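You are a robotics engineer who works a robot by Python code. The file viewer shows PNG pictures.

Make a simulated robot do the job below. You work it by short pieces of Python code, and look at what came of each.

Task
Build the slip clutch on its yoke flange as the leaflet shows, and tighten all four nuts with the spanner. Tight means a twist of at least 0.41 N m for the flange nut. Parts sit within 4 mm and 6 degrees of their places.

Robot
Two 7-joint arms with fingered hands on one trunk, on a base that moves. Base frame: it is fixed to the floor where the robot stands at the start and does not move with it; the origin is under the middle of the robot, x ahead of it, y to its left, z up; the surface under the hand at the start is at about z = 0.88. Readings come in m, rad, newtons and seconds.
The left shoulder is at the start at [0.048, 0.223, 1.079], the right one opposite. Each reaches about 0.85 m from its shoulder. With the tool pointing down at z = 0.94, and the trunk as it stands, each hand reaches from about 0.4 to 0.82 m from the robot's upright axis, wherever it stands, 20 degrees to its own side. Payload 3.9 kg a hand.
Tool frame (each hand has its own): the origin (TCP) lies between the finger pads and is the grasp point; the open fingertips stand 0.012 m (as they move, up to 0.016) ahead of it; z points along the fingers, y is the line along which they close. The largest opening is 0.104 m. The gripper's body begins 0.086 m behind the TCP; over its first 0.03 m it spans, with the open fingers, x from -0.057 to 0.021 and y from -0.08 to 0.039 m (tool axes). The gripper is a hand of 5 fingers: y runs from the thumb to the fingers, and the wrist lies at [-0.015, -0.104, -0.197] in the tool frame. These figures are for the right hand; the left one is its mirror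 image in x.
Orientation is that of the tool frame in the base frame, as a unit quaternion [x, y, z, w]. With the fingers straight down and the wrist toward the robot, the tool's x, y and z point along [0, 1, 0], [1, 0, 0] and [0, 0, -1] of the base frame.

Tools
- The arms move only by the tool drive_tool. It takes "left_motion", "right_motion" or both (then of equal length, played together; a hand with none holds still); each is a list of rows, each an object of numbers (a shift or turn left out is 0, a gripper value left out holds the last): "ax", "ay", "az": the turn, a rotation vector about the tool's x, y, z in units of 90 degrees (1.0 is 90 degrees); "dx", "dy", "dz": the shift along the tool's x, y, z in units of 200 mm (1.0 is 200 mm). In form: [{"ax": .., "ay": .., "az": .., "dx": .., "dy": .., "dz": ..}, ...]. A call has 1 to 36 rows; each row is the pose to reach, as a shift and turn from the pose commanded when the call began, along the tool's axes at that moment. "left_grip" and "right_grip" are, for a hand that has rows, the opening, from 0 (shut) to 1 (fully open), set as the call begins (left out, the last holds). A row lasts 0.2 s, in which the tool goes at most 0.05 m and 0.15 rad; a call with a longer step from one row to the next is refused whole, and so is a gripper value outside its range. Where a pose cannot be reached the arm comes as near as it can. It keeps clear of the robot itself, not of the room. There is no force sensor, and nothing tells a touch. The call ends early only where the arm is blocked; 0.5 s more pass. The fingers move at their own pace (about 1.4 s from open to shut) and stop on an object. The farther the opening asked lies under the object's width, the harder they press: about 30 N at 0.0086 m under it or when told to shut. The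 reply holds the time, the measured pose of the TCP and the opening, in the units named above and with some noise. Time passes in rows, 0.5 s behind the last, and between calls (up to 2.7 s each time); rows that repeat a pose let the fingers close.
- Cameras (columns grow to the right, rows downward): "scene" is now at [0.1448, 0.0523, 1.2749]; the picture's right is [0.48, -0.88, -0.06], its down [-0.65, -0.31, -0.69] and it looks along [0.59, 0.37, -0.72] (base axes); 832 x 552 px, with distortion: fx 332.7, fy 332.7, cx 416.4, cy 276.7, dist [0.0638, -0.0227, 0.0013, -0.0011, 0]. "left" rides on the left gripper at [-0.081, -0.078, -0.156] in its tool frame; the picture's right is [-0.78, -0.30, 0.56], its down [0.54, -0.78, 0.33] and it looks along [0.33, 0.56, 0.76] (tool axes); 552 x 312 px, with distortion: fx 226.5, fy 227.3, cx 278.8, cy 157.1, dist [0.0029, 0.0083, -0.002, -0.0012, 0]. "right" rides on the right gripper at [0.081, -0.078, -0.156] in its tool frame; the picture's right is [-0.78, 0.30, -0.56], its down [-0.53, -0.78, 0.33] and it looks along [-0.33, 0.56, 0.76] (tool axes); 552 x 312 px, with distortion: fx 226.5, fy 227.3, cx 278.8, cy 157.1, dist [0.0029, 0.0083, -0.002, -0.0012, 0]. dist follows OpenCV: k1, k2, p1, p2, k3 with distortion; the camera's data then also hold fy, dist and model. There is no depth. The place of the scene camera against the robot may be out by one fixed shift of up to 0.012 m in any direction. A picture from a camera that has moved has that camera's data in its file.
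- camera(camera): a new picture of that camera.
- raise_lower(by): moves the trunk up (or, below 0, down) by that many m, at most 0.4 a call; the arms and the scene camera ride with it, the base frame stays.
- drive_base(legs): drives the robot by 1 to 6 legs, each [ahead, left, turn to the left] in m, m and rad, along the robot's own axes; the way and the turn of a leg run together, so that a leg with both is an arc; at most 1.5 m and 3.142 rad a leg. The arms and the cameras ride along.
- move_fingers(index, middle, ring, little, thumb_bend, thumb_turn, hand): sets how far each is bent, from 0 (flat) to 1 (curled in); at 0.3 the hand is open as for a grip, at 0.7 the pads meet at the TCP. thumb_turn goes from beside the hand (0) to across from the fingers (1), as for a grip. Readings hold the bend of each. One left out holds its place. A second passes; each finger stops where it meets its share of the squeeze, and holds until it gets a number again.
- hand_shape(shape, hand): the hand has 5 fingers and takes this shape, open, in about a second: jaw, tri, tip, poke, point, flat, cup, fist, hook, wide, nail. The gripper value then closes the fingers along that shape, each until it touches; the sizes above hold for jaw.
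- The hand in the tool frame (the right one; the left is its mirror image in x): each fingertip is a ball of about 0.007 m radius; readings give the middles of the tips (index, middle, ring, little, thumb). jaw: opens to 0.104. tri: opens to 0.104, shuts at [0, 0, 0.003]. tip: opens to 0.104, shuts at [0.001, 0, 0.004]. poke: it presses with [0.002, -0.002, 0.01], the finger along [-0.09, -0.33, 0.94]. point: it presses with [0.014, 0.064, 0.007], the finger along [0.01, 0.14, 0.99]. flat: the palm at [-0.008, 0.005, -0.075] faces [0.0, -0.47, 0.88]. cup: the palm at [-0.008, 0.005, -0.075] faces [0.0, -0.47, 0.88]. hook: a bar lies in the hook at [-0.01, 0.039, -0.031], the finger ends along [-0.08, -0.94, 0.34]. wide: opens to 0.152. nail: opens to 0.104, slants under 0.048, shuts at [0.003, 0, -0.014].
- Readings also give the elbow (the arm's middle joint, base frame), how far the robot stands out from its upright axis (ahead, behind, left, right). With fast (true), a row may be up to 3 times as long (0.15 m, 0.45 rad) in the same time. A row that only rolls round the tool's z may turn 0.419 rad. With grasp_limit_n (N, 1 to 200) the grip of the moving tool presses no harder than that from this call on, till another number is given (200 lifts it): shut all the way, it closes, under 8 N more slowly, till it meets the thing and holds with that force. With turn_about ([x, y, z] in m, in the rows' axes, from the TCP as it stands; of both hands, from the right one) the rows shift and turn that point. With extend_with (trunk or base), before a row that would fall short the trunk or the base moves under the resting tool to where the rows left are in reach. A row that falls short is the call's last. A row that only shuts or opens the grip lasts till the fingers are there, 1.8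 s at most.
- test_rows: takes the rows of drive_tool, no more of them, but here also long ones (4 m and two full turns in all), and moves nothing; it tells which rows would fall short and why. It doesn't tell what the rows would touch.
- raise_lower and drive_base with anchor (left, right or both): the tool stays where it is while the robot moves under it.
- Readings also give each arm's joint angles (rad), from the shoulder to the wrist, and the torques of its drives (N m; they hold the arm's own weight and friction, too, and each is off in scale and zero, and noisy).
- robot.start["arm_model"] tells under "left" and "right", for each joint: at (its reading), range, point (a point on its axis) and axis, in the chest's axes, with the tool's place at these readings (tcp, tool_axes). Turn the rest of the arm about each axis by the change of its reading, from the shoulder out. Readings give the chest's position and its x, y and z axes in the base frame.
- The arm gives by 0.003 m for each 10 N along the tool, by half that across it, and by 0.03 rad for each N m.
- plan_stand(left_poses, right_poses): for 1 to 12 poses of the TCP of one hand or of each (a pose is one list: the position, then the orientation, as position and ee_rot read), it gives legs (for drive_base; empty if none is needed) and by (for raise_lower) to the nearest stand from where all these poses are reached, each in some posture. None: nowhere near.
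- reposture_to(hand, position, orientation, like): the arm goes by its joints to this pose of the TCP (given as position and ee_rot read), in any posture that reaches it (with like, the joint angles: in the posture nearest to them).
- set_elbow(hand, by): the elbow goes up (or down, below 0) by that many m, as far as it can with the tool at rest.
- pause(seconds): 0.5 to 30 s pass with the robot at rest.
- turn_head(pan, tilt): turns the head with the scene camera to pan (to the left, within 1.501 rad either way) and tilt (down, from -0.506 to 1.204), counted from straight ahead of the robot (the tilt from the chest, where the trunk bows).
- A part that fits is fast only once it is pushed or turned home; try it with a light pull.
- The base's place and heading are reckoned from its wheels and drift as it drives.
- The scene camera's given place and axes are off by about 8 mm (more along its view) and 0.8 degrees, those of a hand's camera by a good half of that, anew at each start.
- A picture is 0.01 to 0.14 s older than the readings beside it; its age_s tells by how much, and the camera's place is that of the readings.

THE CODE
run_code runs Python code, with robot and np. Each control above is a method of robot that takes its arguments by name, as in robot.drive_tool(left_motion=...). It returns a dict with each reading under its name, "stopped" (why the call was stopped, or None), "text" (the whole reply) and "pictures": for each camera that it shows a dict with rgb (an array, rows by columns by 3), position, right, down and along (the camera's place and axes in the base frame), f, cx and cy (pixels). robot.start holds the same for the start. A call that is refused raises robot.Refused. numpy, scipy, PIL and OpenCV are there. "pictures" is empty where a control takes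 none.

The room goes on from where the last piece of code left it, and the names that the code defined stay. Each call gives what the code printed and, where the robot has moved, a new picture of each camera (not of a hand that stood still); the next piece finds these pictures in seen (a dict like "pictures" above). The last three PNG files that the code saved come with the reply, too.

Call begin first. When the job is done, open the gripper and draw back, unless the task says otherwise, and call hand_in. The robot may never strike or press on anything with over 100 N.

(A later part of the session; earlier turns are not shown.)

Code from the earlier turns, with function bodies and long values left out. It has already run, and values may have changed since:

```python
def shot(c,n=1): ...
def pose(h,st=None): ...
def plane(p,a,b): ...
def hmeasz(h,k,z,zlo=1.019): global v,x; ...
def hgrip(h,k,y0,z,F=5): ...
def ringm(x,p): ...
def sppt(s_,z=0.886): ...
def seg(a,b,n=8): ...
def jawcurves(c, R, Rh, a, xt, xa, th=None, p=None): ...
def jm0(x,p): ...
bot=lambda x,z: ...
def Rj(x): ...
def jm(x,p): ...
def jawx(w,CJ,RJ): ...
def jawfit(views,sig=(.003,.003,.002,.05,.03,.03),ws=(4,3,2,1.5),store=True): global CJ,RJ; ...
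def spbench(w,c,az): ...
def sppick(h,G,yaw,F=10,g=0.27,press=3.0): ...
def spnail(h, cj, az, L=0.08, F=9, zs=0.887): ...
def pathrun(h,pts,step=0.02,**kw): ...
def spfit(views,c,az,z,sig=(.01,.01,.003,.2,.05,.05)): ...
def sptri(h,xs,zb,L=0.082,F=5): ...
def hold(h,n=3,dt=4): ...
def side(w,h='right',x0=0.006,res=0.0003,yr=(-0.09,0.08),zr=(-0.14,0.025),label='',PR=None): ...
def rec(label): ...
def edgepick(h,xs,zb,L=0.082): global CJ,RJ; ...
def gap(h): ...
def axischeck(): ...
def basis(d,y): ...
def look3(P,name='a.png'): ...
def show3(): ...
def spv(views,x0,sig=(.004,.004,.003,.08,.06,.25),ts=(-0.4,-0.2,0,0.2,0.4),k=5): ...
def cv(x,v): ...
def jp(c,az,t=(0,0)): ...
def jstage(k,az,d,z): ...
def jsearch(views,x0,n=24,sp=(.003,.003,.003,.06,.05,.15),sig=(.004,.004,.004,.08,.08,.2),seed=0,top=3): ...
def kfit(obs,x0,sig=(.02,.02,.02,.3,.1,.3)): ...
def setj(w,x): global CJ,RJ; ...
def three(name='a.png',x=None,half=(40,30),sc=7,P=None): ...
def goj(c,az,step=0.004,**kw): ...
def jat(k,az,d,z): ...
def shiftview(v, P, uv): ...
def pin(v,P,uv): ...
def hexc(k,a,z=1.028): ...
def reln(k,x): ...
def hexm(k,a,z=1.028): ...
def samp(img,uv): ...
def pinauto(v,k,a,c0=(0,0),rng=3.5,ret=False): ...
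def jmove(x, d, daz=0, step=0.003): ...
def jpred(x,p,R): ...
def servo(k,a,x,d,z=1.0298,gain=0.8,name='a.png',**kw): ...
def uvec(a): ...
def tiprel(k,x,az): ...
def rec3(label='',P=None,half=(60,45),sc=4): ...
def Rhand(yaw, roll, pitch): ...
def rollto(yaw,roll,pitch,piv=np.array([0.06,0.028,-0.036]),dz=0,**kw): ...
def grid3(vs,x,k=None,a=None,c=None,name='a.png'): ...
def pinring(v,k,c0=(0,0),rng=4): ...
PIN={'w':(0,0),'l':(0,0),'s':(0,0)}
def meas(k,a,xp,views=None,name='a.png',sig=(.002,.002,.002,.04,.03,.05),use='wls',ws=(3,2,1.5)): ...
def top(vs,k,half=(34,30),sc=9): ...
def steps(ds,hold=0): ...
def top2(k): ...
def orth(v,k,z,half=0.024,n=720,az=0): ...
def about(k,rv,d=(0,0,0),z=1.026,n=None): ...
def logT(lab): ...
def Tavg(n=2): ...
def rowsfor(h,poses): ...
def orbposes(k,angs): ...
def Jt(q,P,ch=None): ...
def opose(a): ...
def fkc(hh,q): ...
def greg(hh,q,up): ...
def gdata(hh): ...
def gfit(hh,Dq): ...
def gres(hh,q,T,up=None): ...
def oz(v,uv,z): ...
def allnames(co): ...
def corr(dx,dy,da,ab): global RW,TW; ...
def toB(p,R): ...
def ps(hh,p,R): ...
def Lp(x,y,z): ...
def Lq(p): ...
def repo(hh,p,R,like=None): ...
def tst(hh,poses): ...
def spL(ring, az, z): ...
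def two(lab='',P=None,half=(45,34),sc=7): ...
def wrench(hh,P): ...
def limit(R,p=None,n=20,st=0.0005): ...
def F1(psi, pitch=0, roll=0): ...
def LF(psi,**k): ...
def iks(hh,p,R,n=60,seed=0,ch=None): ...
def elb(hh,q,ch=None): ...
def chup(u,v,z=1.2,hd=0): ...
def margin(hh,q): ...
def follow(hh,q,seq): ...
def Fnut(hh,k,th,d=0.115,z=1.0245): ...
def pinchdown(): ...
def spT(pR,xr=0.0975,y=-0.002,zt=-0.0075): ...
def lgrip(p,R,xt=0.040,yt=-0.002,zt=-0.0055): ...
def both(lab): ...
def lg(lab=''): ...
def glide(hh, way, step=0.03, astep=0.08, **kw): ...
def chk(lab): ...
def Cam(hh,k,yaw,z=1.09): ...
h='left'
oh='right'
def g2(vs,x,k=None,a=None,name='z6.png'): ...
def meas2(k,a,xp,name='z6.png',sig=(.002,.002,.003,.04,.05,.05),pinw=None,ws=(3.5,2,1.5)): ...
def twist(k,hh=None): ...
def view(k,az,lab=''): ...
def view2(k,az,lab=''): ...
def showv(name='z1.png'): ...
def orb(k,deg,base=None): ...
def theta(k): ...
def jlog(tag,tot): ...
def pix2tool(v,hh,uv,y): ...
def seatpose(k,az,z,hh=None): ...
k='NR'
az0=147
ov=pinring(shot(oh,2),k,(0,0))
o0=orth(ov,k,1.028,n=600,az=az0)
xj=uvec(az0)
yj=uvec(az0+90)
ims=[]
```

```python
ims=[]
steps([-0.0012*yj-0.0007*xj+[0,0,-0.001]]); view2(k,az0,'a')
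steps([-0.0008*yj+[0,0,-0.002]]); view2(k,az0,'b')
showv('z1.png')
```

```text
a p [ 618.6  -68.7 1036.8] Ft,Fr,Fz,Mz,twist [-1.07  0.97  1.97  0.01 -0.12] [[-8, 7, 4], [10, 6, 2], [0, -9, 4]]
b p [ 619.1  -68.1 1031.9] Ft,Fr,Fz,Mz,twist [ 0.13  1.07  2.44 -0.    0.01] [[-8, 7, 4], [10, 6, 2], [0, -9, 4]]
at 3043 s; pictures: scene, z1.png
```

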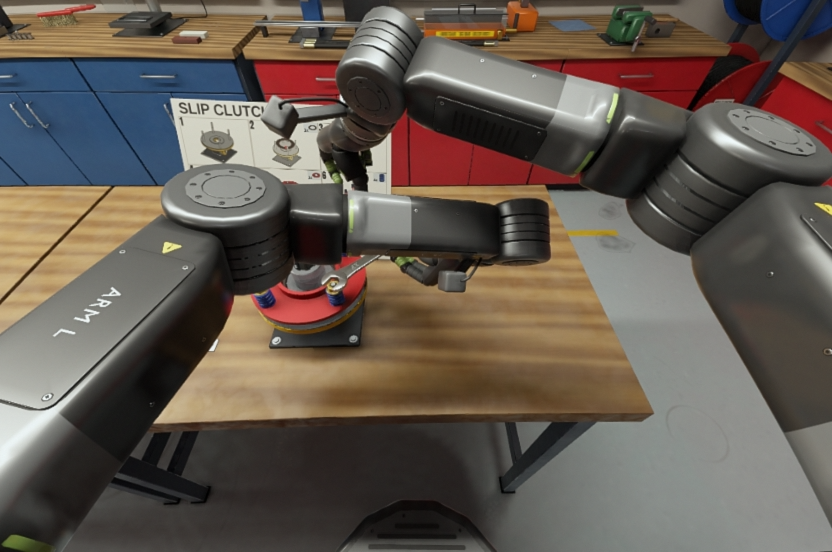

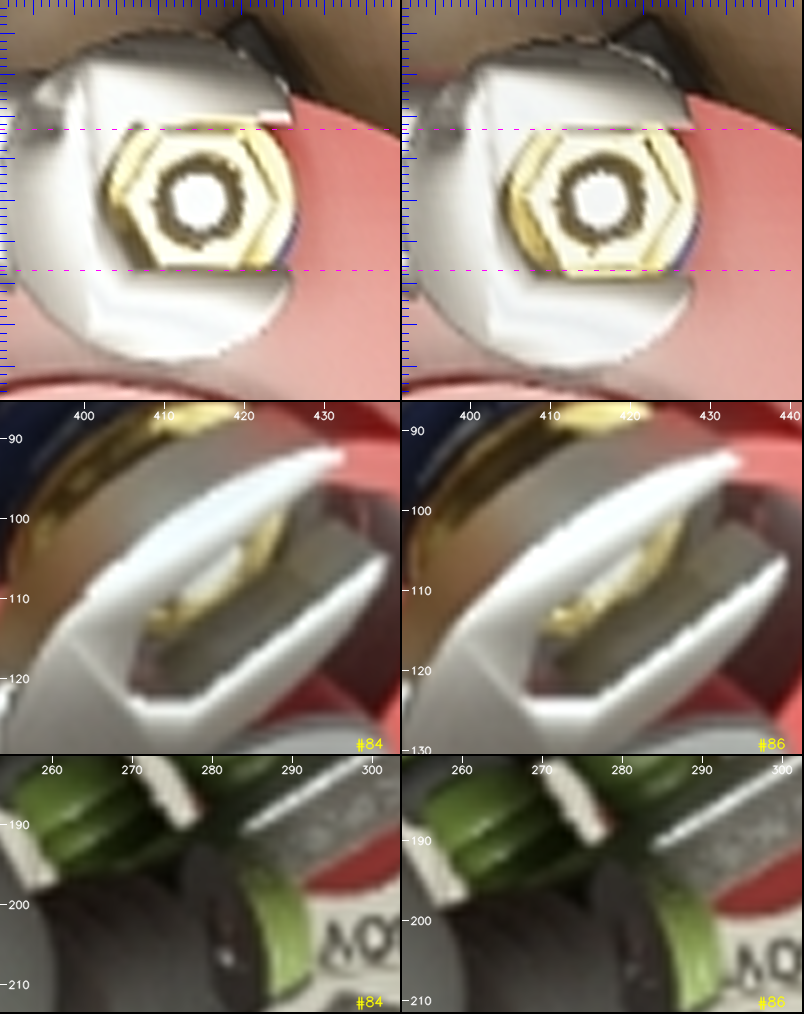

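```python
ims=[]
steps([0.0007*yj+[0,0,-0.002]]); view2(k,az0,'a')
steps([0.0005*yj+[0,0,-0.001]]); view2(k,az0,'b')
showv('z1.png')
```

```text
a p [ 617.3  -68.3 1030.3] Ft,Fr,Fz,Mz,twist [-0.44  1.36  1.98 -0.   -0.06] [[-9, 5, 4], [10, 6, 2], [0, -9, 4]]
b p [ 617.5  -68.6 1029.8] Ft,Fr,Fz,Mz,twist [-0.15  1.2   2.45  0.03  0.01] [[-9, 5, 4], [10, 6, 2], [0, -9, 4]]
at 3044 s; pictures: scene, z1.png
```

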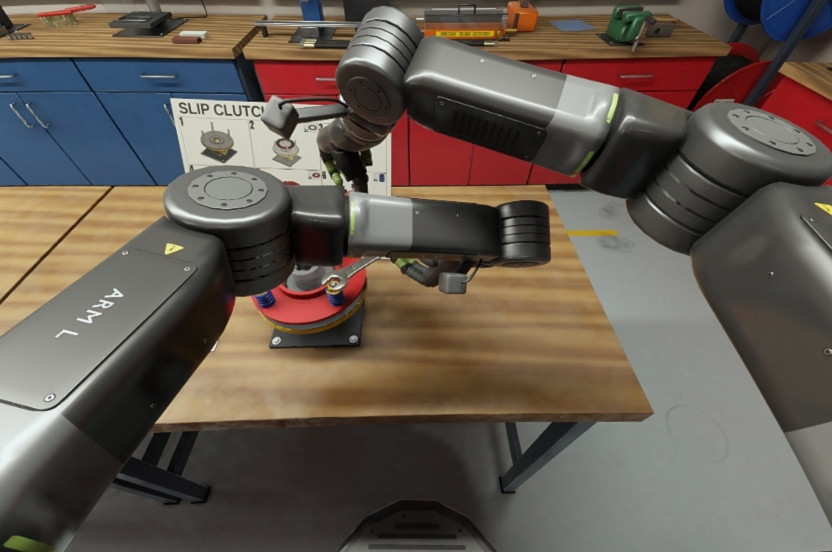

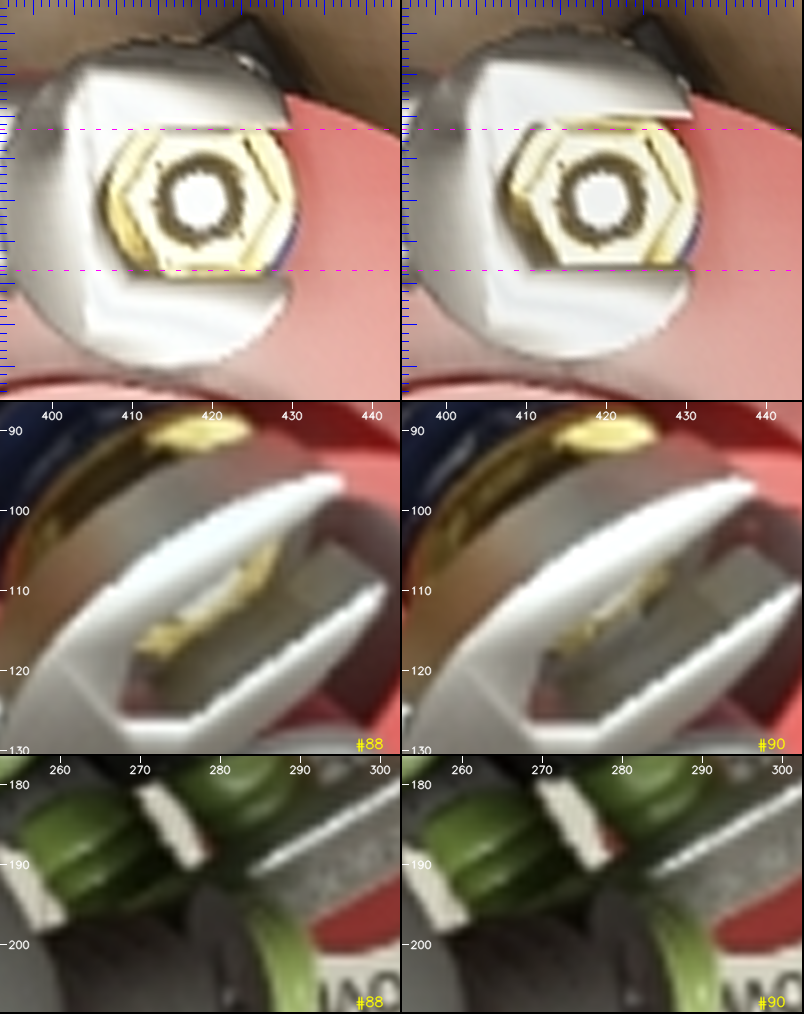

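```python
ims=[]
steps([-0.0003*yj+[0,0,-0.002]]); view2(k,az0,'a')
steps([[0,0,-0.002]]); view2(k,az0,'b')
showv('z1.png')
```

```text
a p [ 618.3  -68.9 1027.2] Ft,Fr,Fz,Mz,twist [0.59 0.12 2.68 0.06 0.13] [[-9, 5, 4], [10, 6, 2], [0, -9, 4]]
b p [ 617.9  -68.  1024.6] Ft,Fr,Fz,Mz,twist [-0.07  1.17  2.65 -0.01 -0.02] [[-9, 5, 4], [10, 6, 2], [0, -9, 4]]
at 3046 s; pictures: scene, left, z1.png
```

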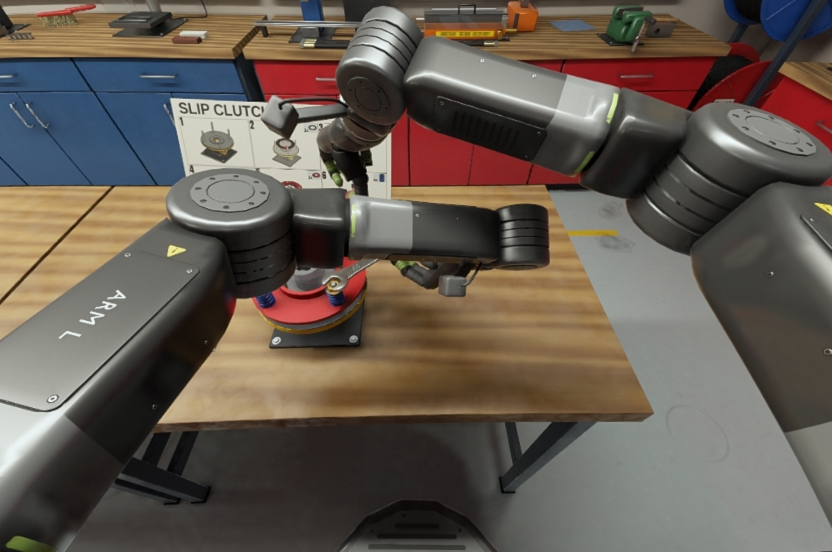

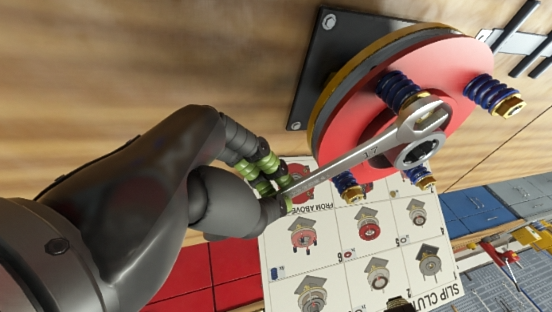

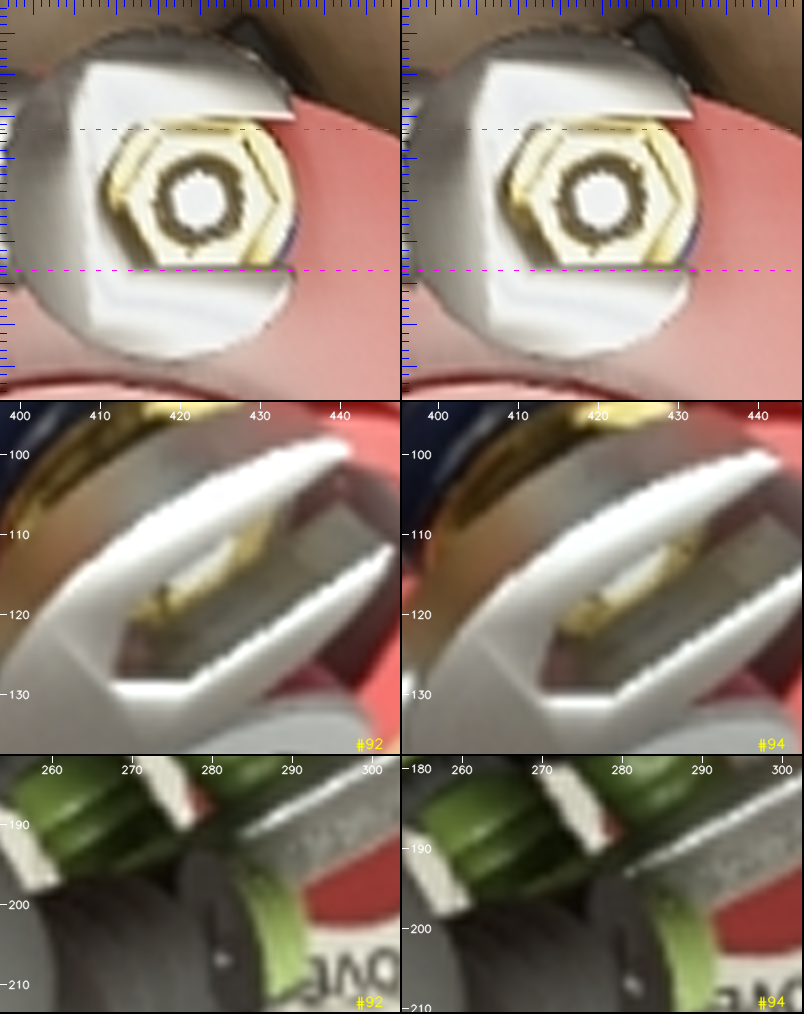

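```python
ims=[]
steps([-0.0007*yj]); view2(k,az0,'a')
steps([-0.0007*yj]); view2(k,az0,'b')
showv('z1.png')
```

```text
a p [ 617.3  -68.6 1025.6] Ft,Fr,Fz,Mz,twist [0.1  1.14 2.07 0.04 0.05] [[-9, 5, 4], [10, 6, 2], [0, -9, 4]]
b p [ 617.5  -68.2 1025.1] Ft,Fr,Fz,Mz,twist [-0.14  0.6   2.3   0.06  0.05] [[-9, 5, 4], [10, 6, 2], [0, -9, 4]]
at 3047 s; pictures: scene, z1.png
```

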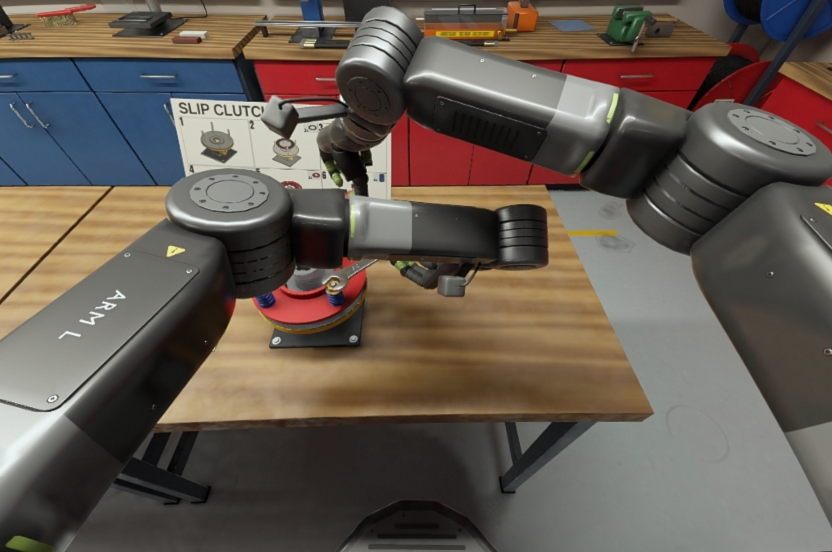

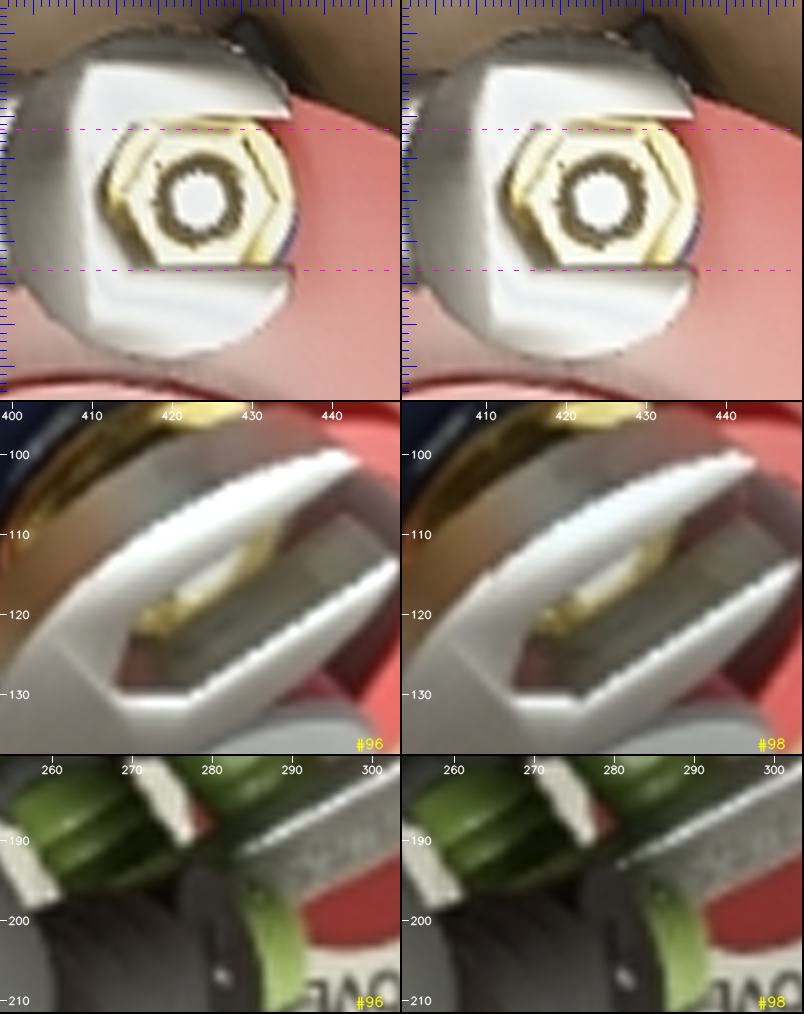

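```python
ims=[]
steps([-0.0008*yj]); view2(k,az0,'a')
steps([-0.0008*yj]); view2(k,az0,'b')
showv('z1.png')
```

```text
a p [ 620.6  -68.2 1025.5] Ft,Fr,Fz,Mz,twist [-0.75  0.82  2.3   0.03 -0.06] [[-9, 6, 3], [10, 6, 2], [0, -9, 4]]
b p [ 620.1  -65.3 1024.9] Ft,Fr,Fz,Mz,twist [-0.2   0.81  2.19  0.02 -0.01] [[-9, 6, 3], [10, 6, 2], [1, -8, 3]]
at 3048 s; pictures: scene, z1.png
```

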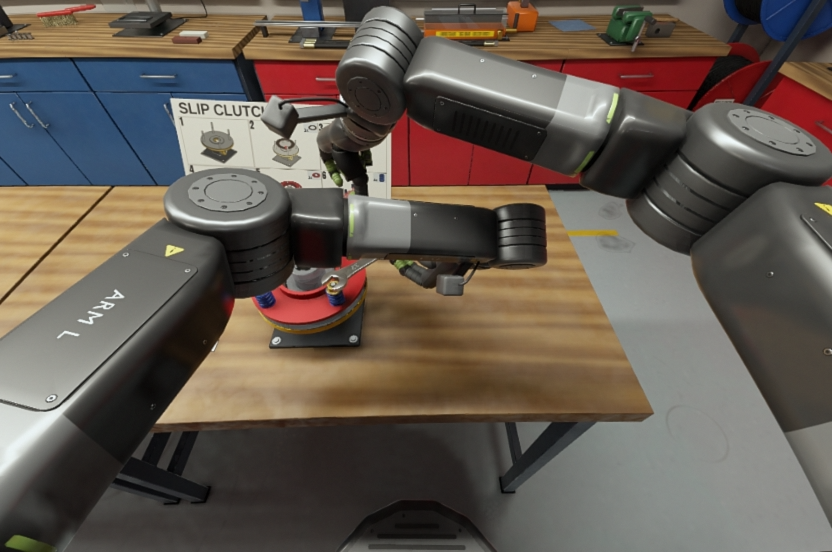

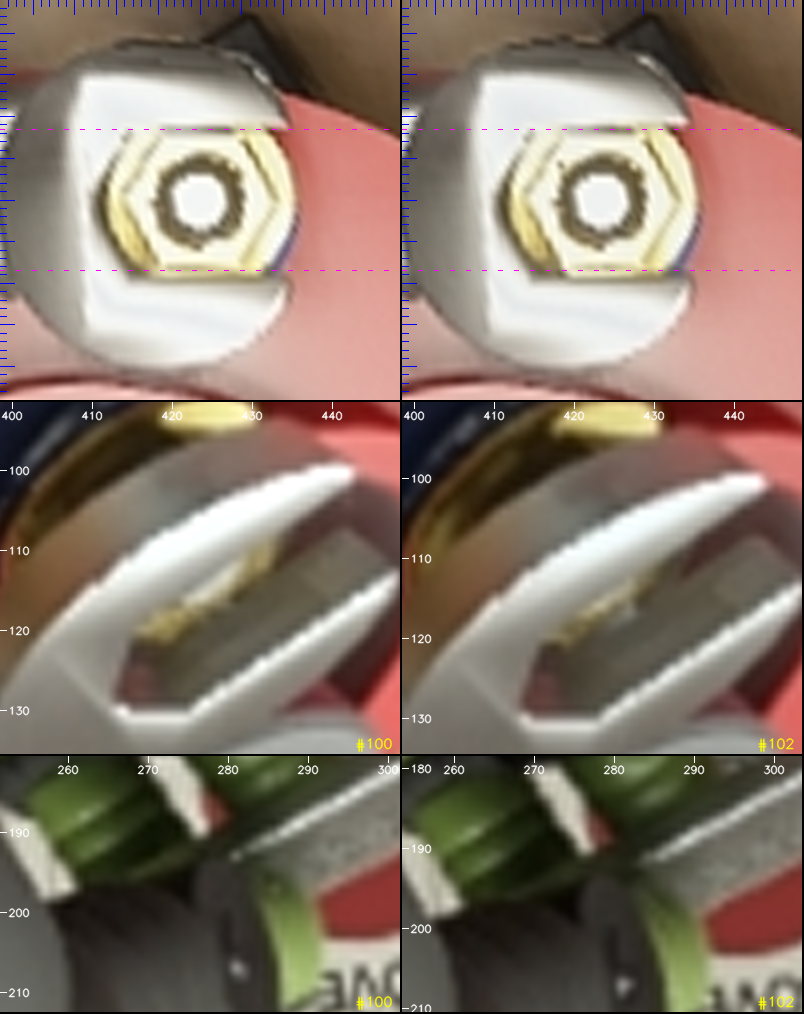

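```python
ims=[]
steps([0.0003*yj+[0,0,-0.003]]); view2(k,az0,'a')
showv('z1.png'); print(pose(h)[1].round(3))
```

```text
a p [ 620.8  -67.  1023. ] Ft,Fr,Fz,Mz,twist [ 0.02  1.25  2.43 -0.04 -0.03] [[-9, 5, 3], [10, 6, 2], [1, -8, 3]]
[[ 0.762 -0.086  0.642]
 [-0.645 -0.02   0.764]
 [-0.053 -0.996 -0.071]]
at 3049 s; pictures: scene, left, z1.png
```

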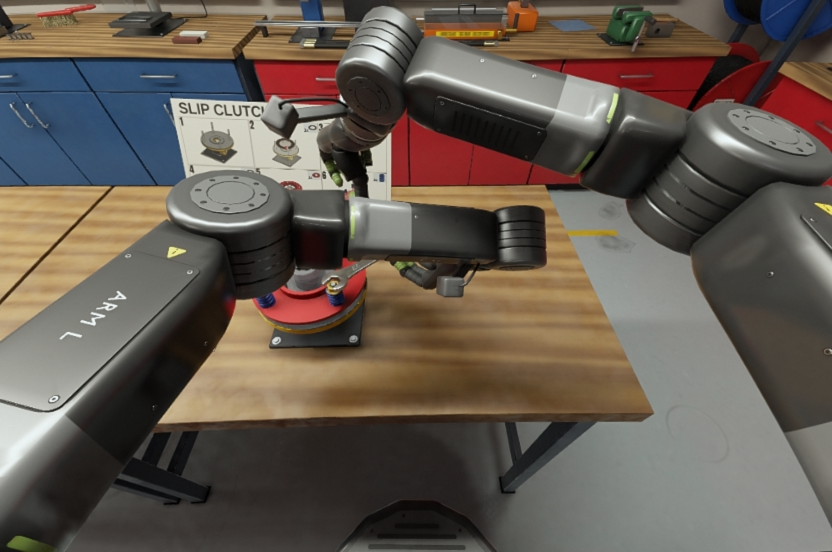

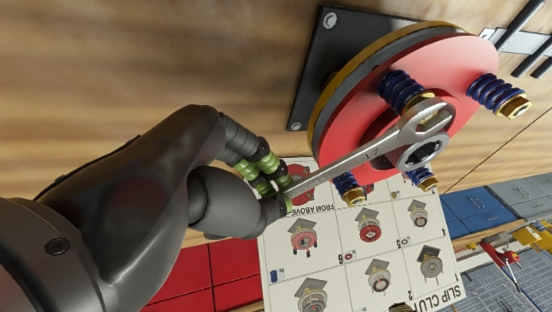

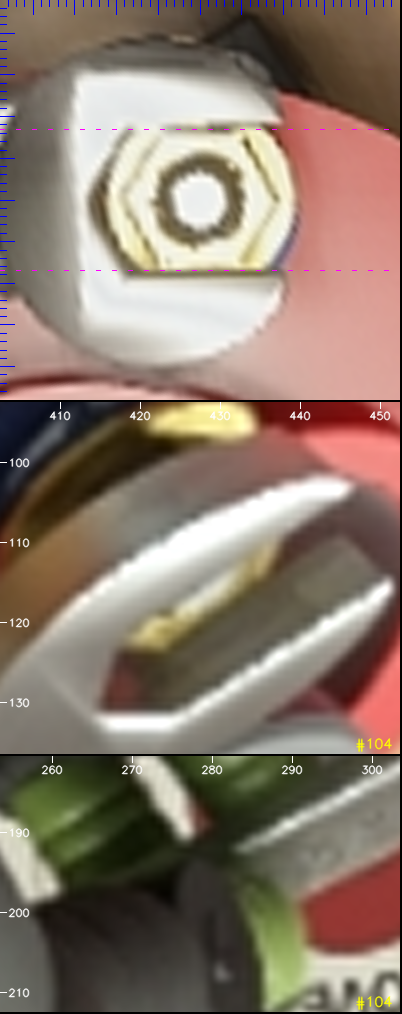

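```python
ims=[]
about(k,2.5*yj,d=(0,0,-0.003),z=1.03); view2(k,az0,'a')
steps([[0,0,-0.002]]); view2(k,az0,'b')
showv('z1.png')
```

```text
a p [ 620.3  -66.5 1024.2] Ft,Fr,Fz,Mz,twist [-0.23  1.38  2.43 -0.01 -0.04] [[-9, 5, 3], [10, 6, 2], [1, -8, 3]]
b p [ 620.5  -66.1 1023. ] Ft,Fr,Fz,Mz,twist [-1.01  4.13  1.11 -0.03 -0.15] [[-7, 5, 2], [10, 6, 2], [1, -8, 3]]
at 3050 s; pictures: scene, left, z1.png
```

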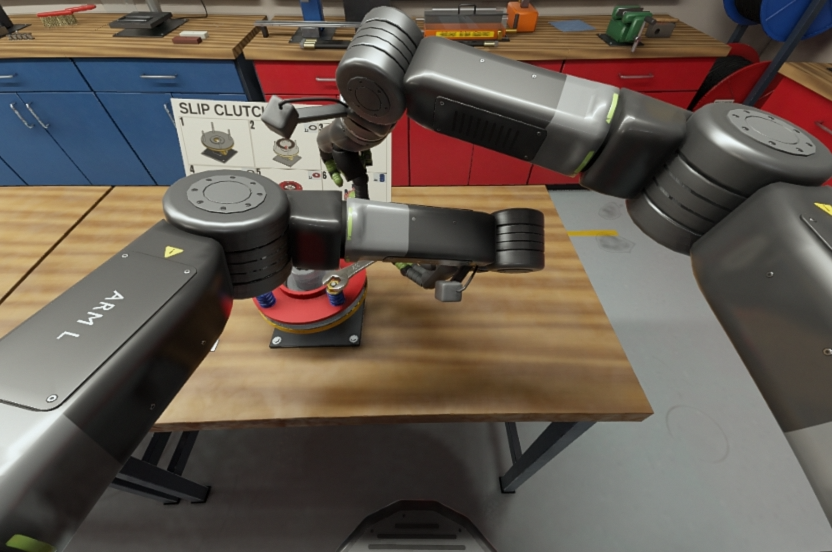

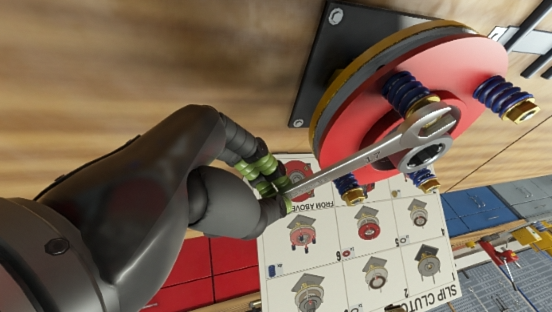

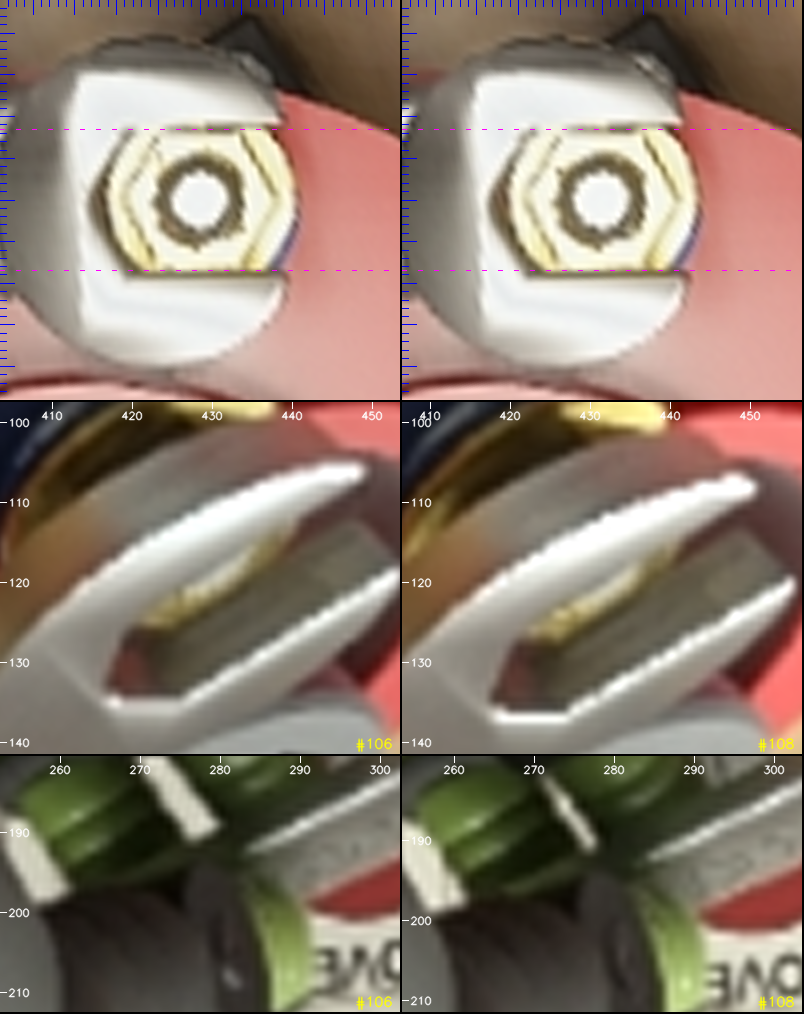

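```python
ims=[]
steps([-0.001*xj*-1,0.0015*yj]); view2(k,az0,'a')
steps([-0.003*yj]); view2(k,az0,'b')
steps([0.0015*yj]); view2(k,az0,'c')
showv('z1.png')
```

```text
a p [ 619.5  -67.4 1022. ] Ft,Fr,Fz,Mz,twist [-0.33  2.1   1.42 -0.04 -0.08] [[-7, 5, 2], [10, 6, 2], [1, -8, 3]]
b p [ 620.2  -64.9 1022.9] Ft,Fr,Fz,Mz,twist [-2.48  0.3   1.75 -0.   -0.31] [[-7, 5, 2], [10, 6, 2], [1, -8, 3]]
c p [ 619.9  -65.3 1022.9] Ft,Fr,Fz,Mz,twist [-1.26  1.54  1.71 -0.03 -0.18] [[-7, 5, 2], [10, 6, 2], [1, -8, 3]]
at 3053 s; pictures: scene, z1.png
```

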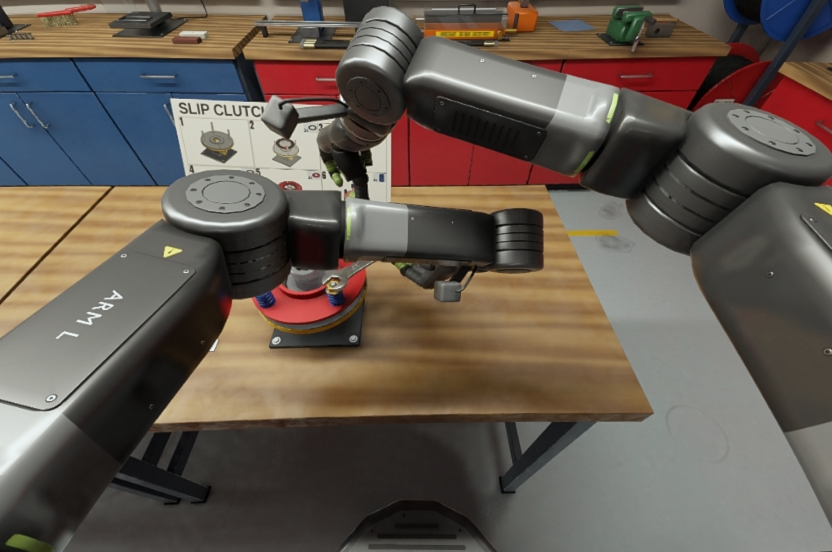

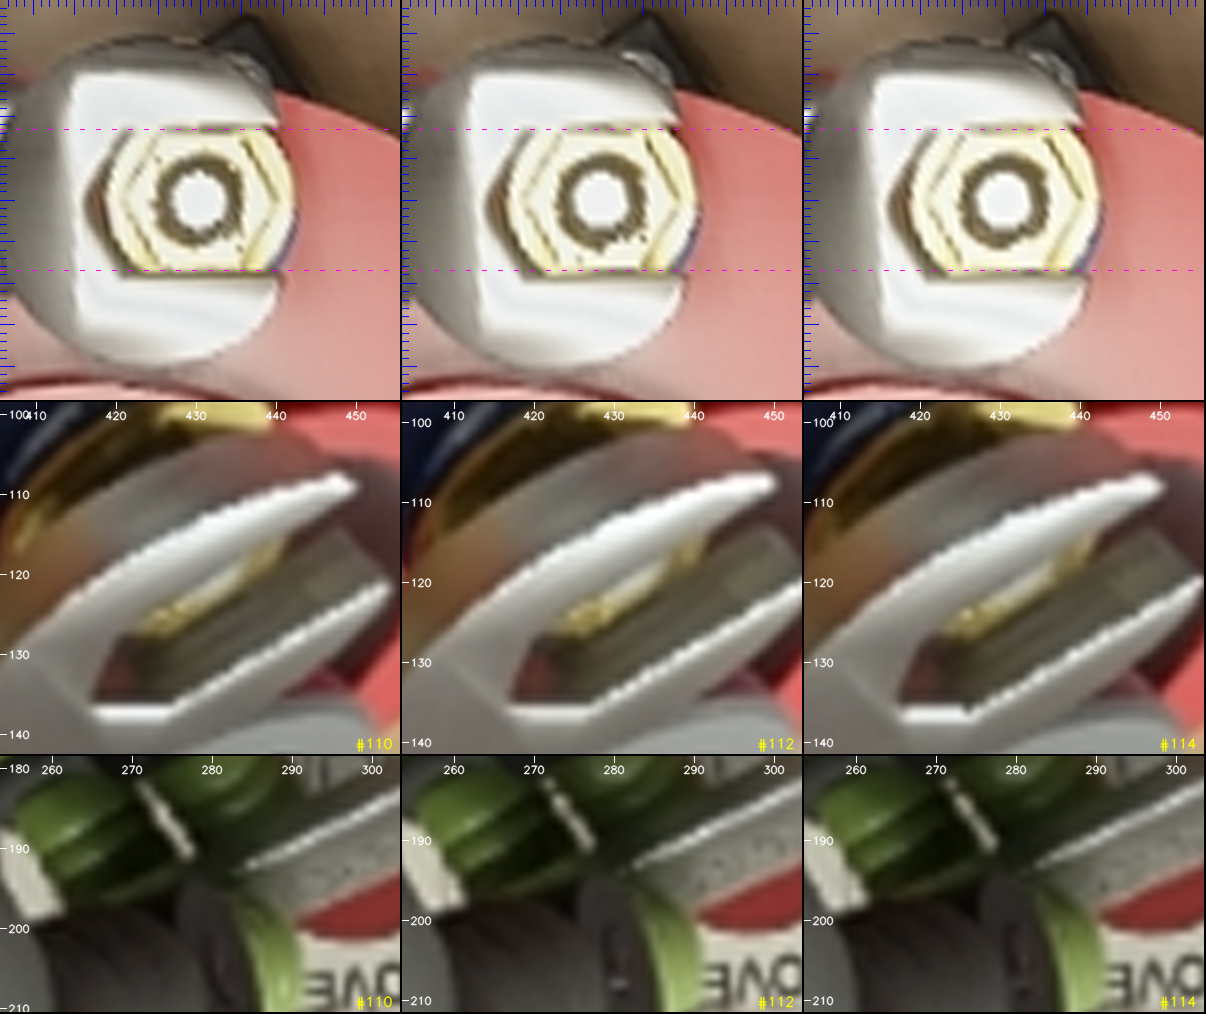

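```python
ims=[]
steps([0.0015*yj+[0,0,0.004]]); view2(k,az0,'a')
steps([[0,0,0.005]]); view2(k,az0,'b')
showv('z1.png')
```

```text
a p [ 620.1  -67.  1025.5] Ft,Fr,Fz,Mz,twist [ 0.56 -0.75  3.62 -0.01  0.06] [[-8, 5, 3], [8, 6, 4], [0, -8, 3]]
b p [ 619.2  -67.7 1032.7] Ft,Fr,Fz,Mz,twist [-0.35 -0.58  3.04  0.04 -0.  ] [[-7, 6, 3], [8, 6, 4], [0, -8, 3]]
at 3055 s; pictures: scene, left, z1.png
```

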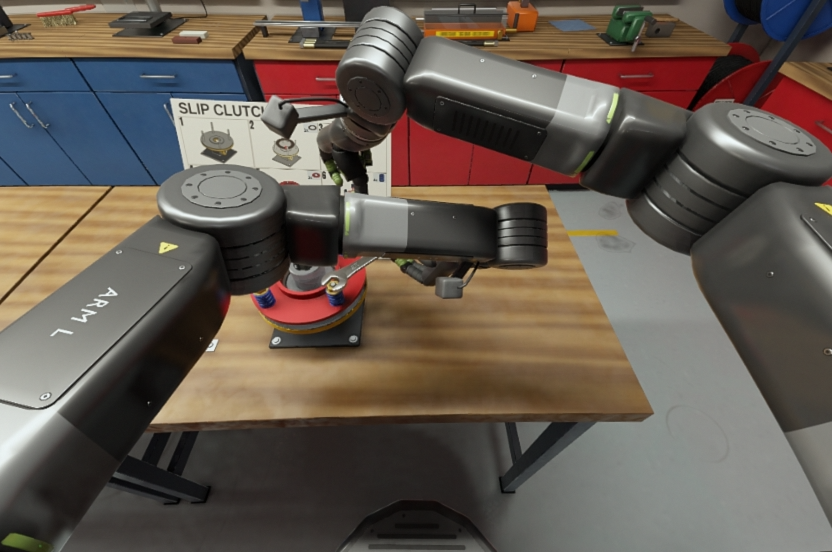

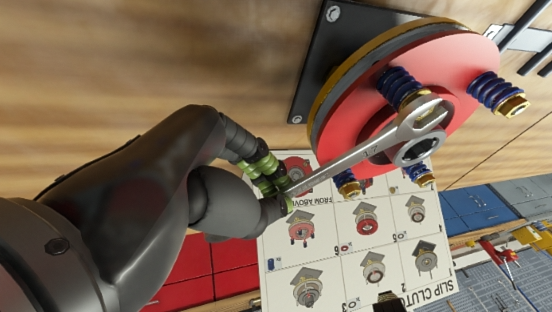

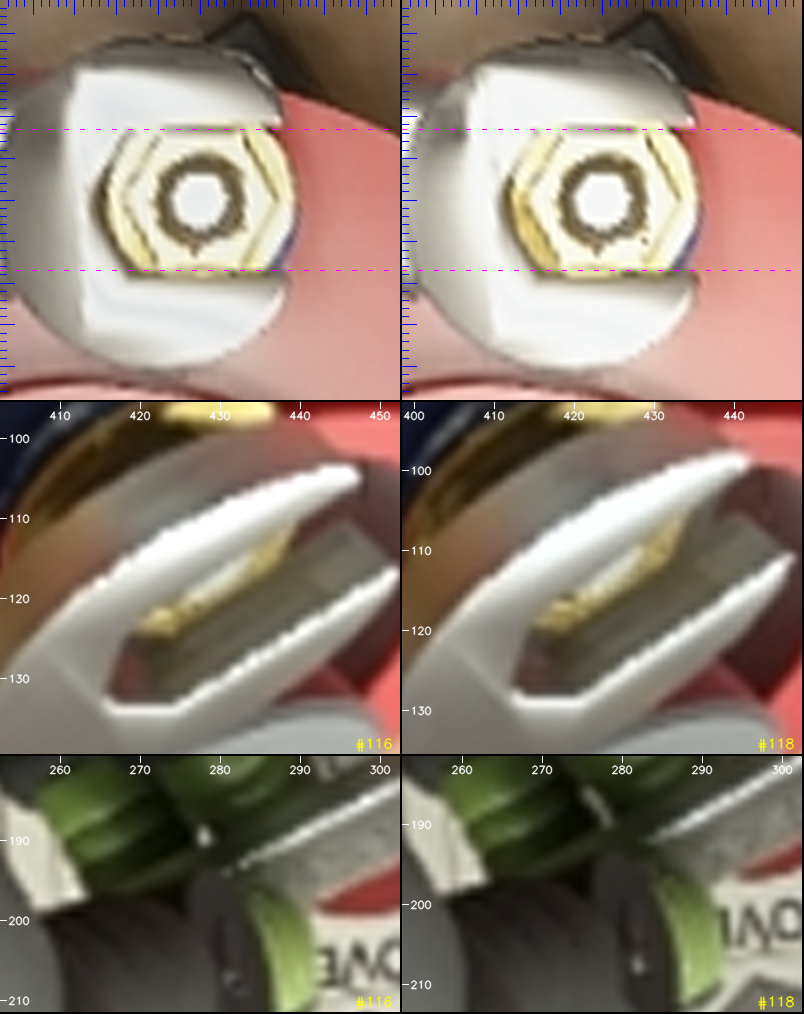

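```python
ims=[]
about(k,4*xj,d=-0.0005*yj+[0,0,-0.002],z=1.03); view2(k,az0,'a')
steps([0.0012*yj+[0,0,-0.001]]); view2(k,az0,'b')
steps([0.0012*yj+[0,0,-0.001]]); view2(k,az0,'c')
showv('z1.png')
```

```text
a p [ 620.2  -66.5 1032.1] Ft,Fr,Fz,Mz,twist [-0.17  0.83  2.77  0.03  0.01] [[-7, 6, 3], [8, 6, 4], [0, -8, 3]]
b p [ 619.   -67.2 1030.6] Ft,Fr,Fz,Mz,twist [0.59 0.84 2.49 0.02 0.09] [[-7, 6, 3], [8, 6, 4], [0, -8, 3]]
c p [ 618.4  -68.8 1030.3] Ft,Fr,Fz,Mz,twist [-0.2   1.38  1.7   0.   -0.02] [[-10, 6, 3], [8, 6, 4], [-2, -10, 3]]
at 3057 s; pictures: scene, left, z1.png
```

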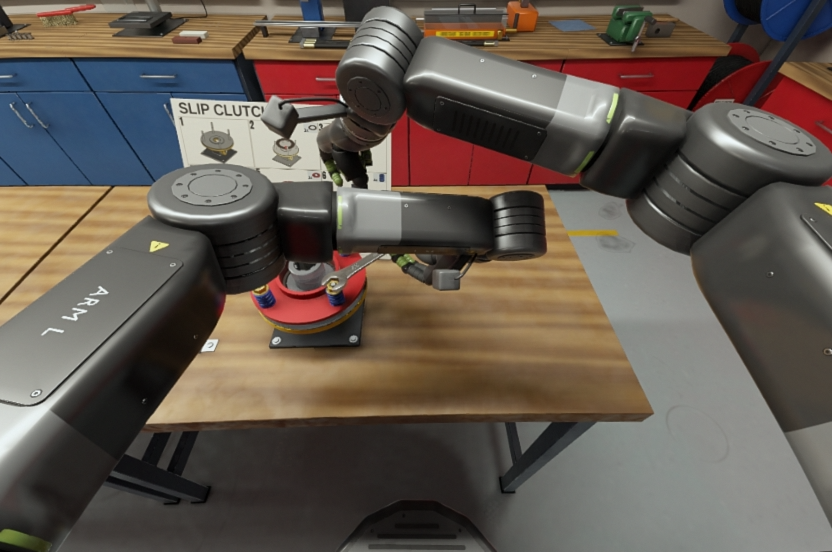

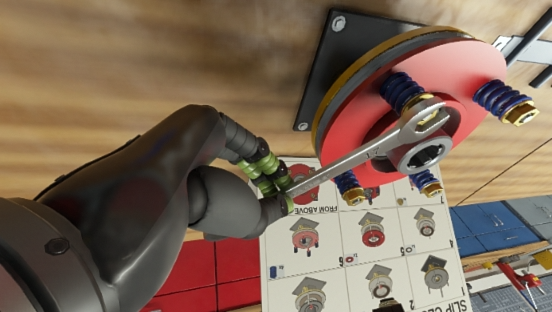

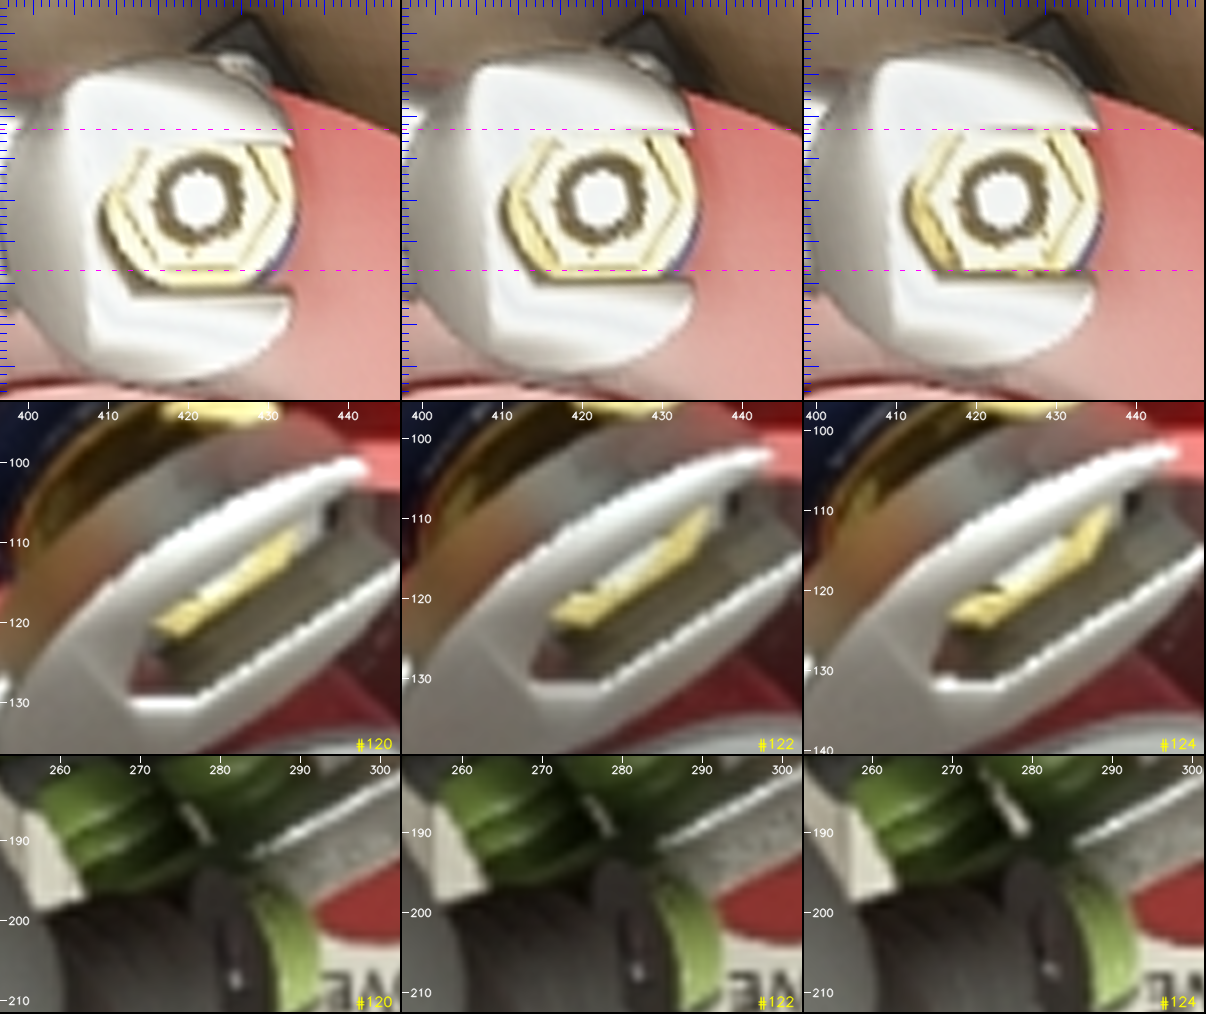

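```python
ims=[]
about(k,[0,0,-2.5],d=0.0004*yj); view2(k,az0,'a')
steps([0.0008*yj+[0,0,-0.0015]]); view2(k,az0,'b')
showv('z1.png')
```

```text
a p [ 614.5  -71.1 1029.8] Ft,Fr,Fz,Mz,twist [1.11 0.18 2.07 0.03 0.16] [[-10, 6, 3], [8, 6, 4], [-2, -10, 3]]
b p [ 614.3  -71.3 1029.8] Ft,Fr,Fz,Mz,twist [ 1.99  0.71  2.27 -0.02  0.23] [[-10, 6, 3], [8, 6, 4], [-2, -10, 3]]
at 3059 s; pictures: scene, left, z1.png
```

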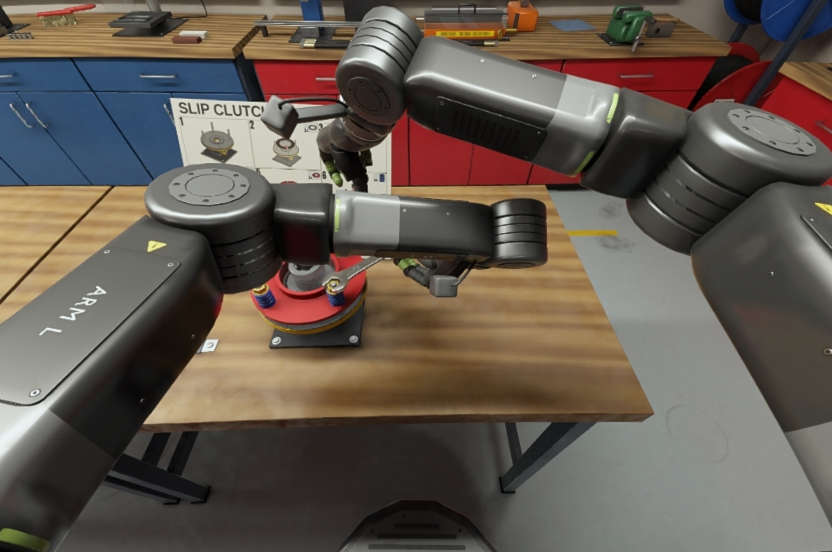

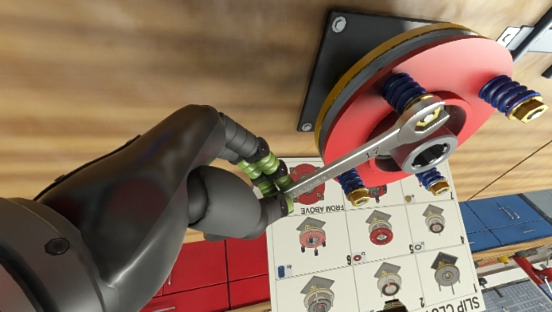

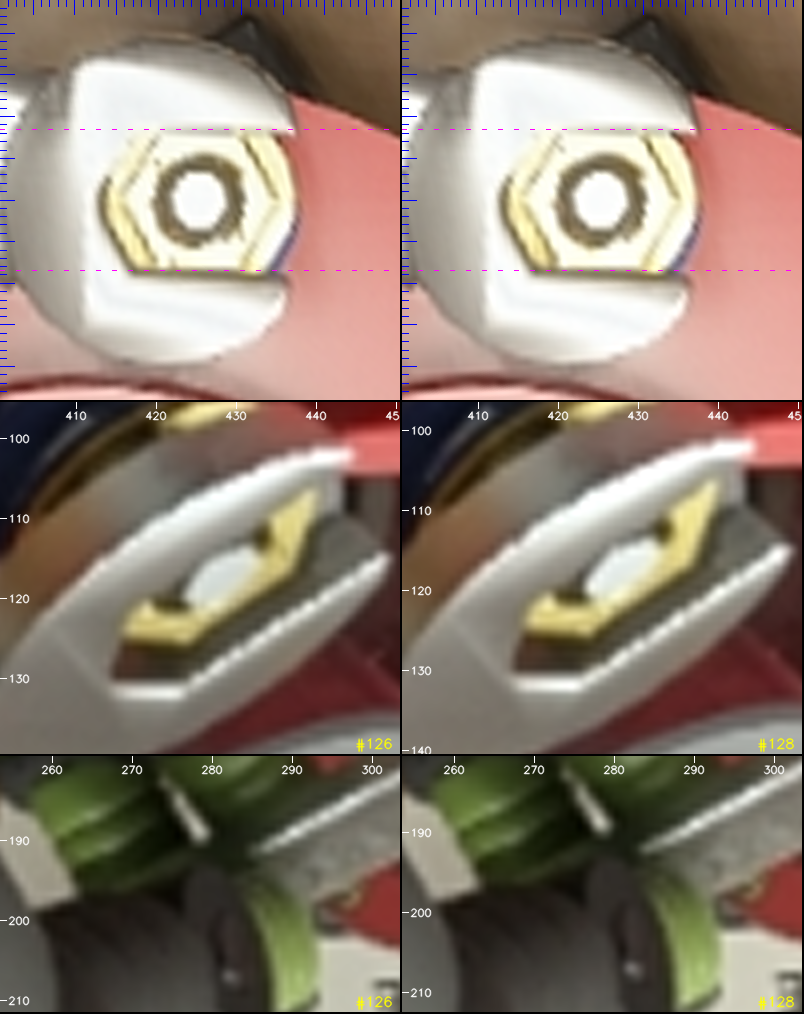

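```python
ims=[]
about(k,-4*xj,d=-0.001*yj+[0,0,-0.002],z=1.028); view2(k,az0,'a')
steps([-0.001*yj+[0,0,-0.0015],0.001*yj+[0,0,-0.0005]]); view2(k,az0,'b')
showv('z1.png')
```

```text
a p [ 613.5  -71.4 1024.3] Ft,Fr,Fz,Mz,twist [-0.26  1.83  1.65 -0.06 -0.09] [[-9, 5, 2], [8, 6, 4], [-2, -10, 3]]
b p [ 614.6  -71.6 1022.1] Ft,Fr,Fz,Mz,twist [ 0.35  1.77  1.56 -0.05 -0.  ] [[-6, 7, 3], [8, 6, 1], [0, -8, 2]]
at 3061 s; pictures: scene, left, z1.png
```

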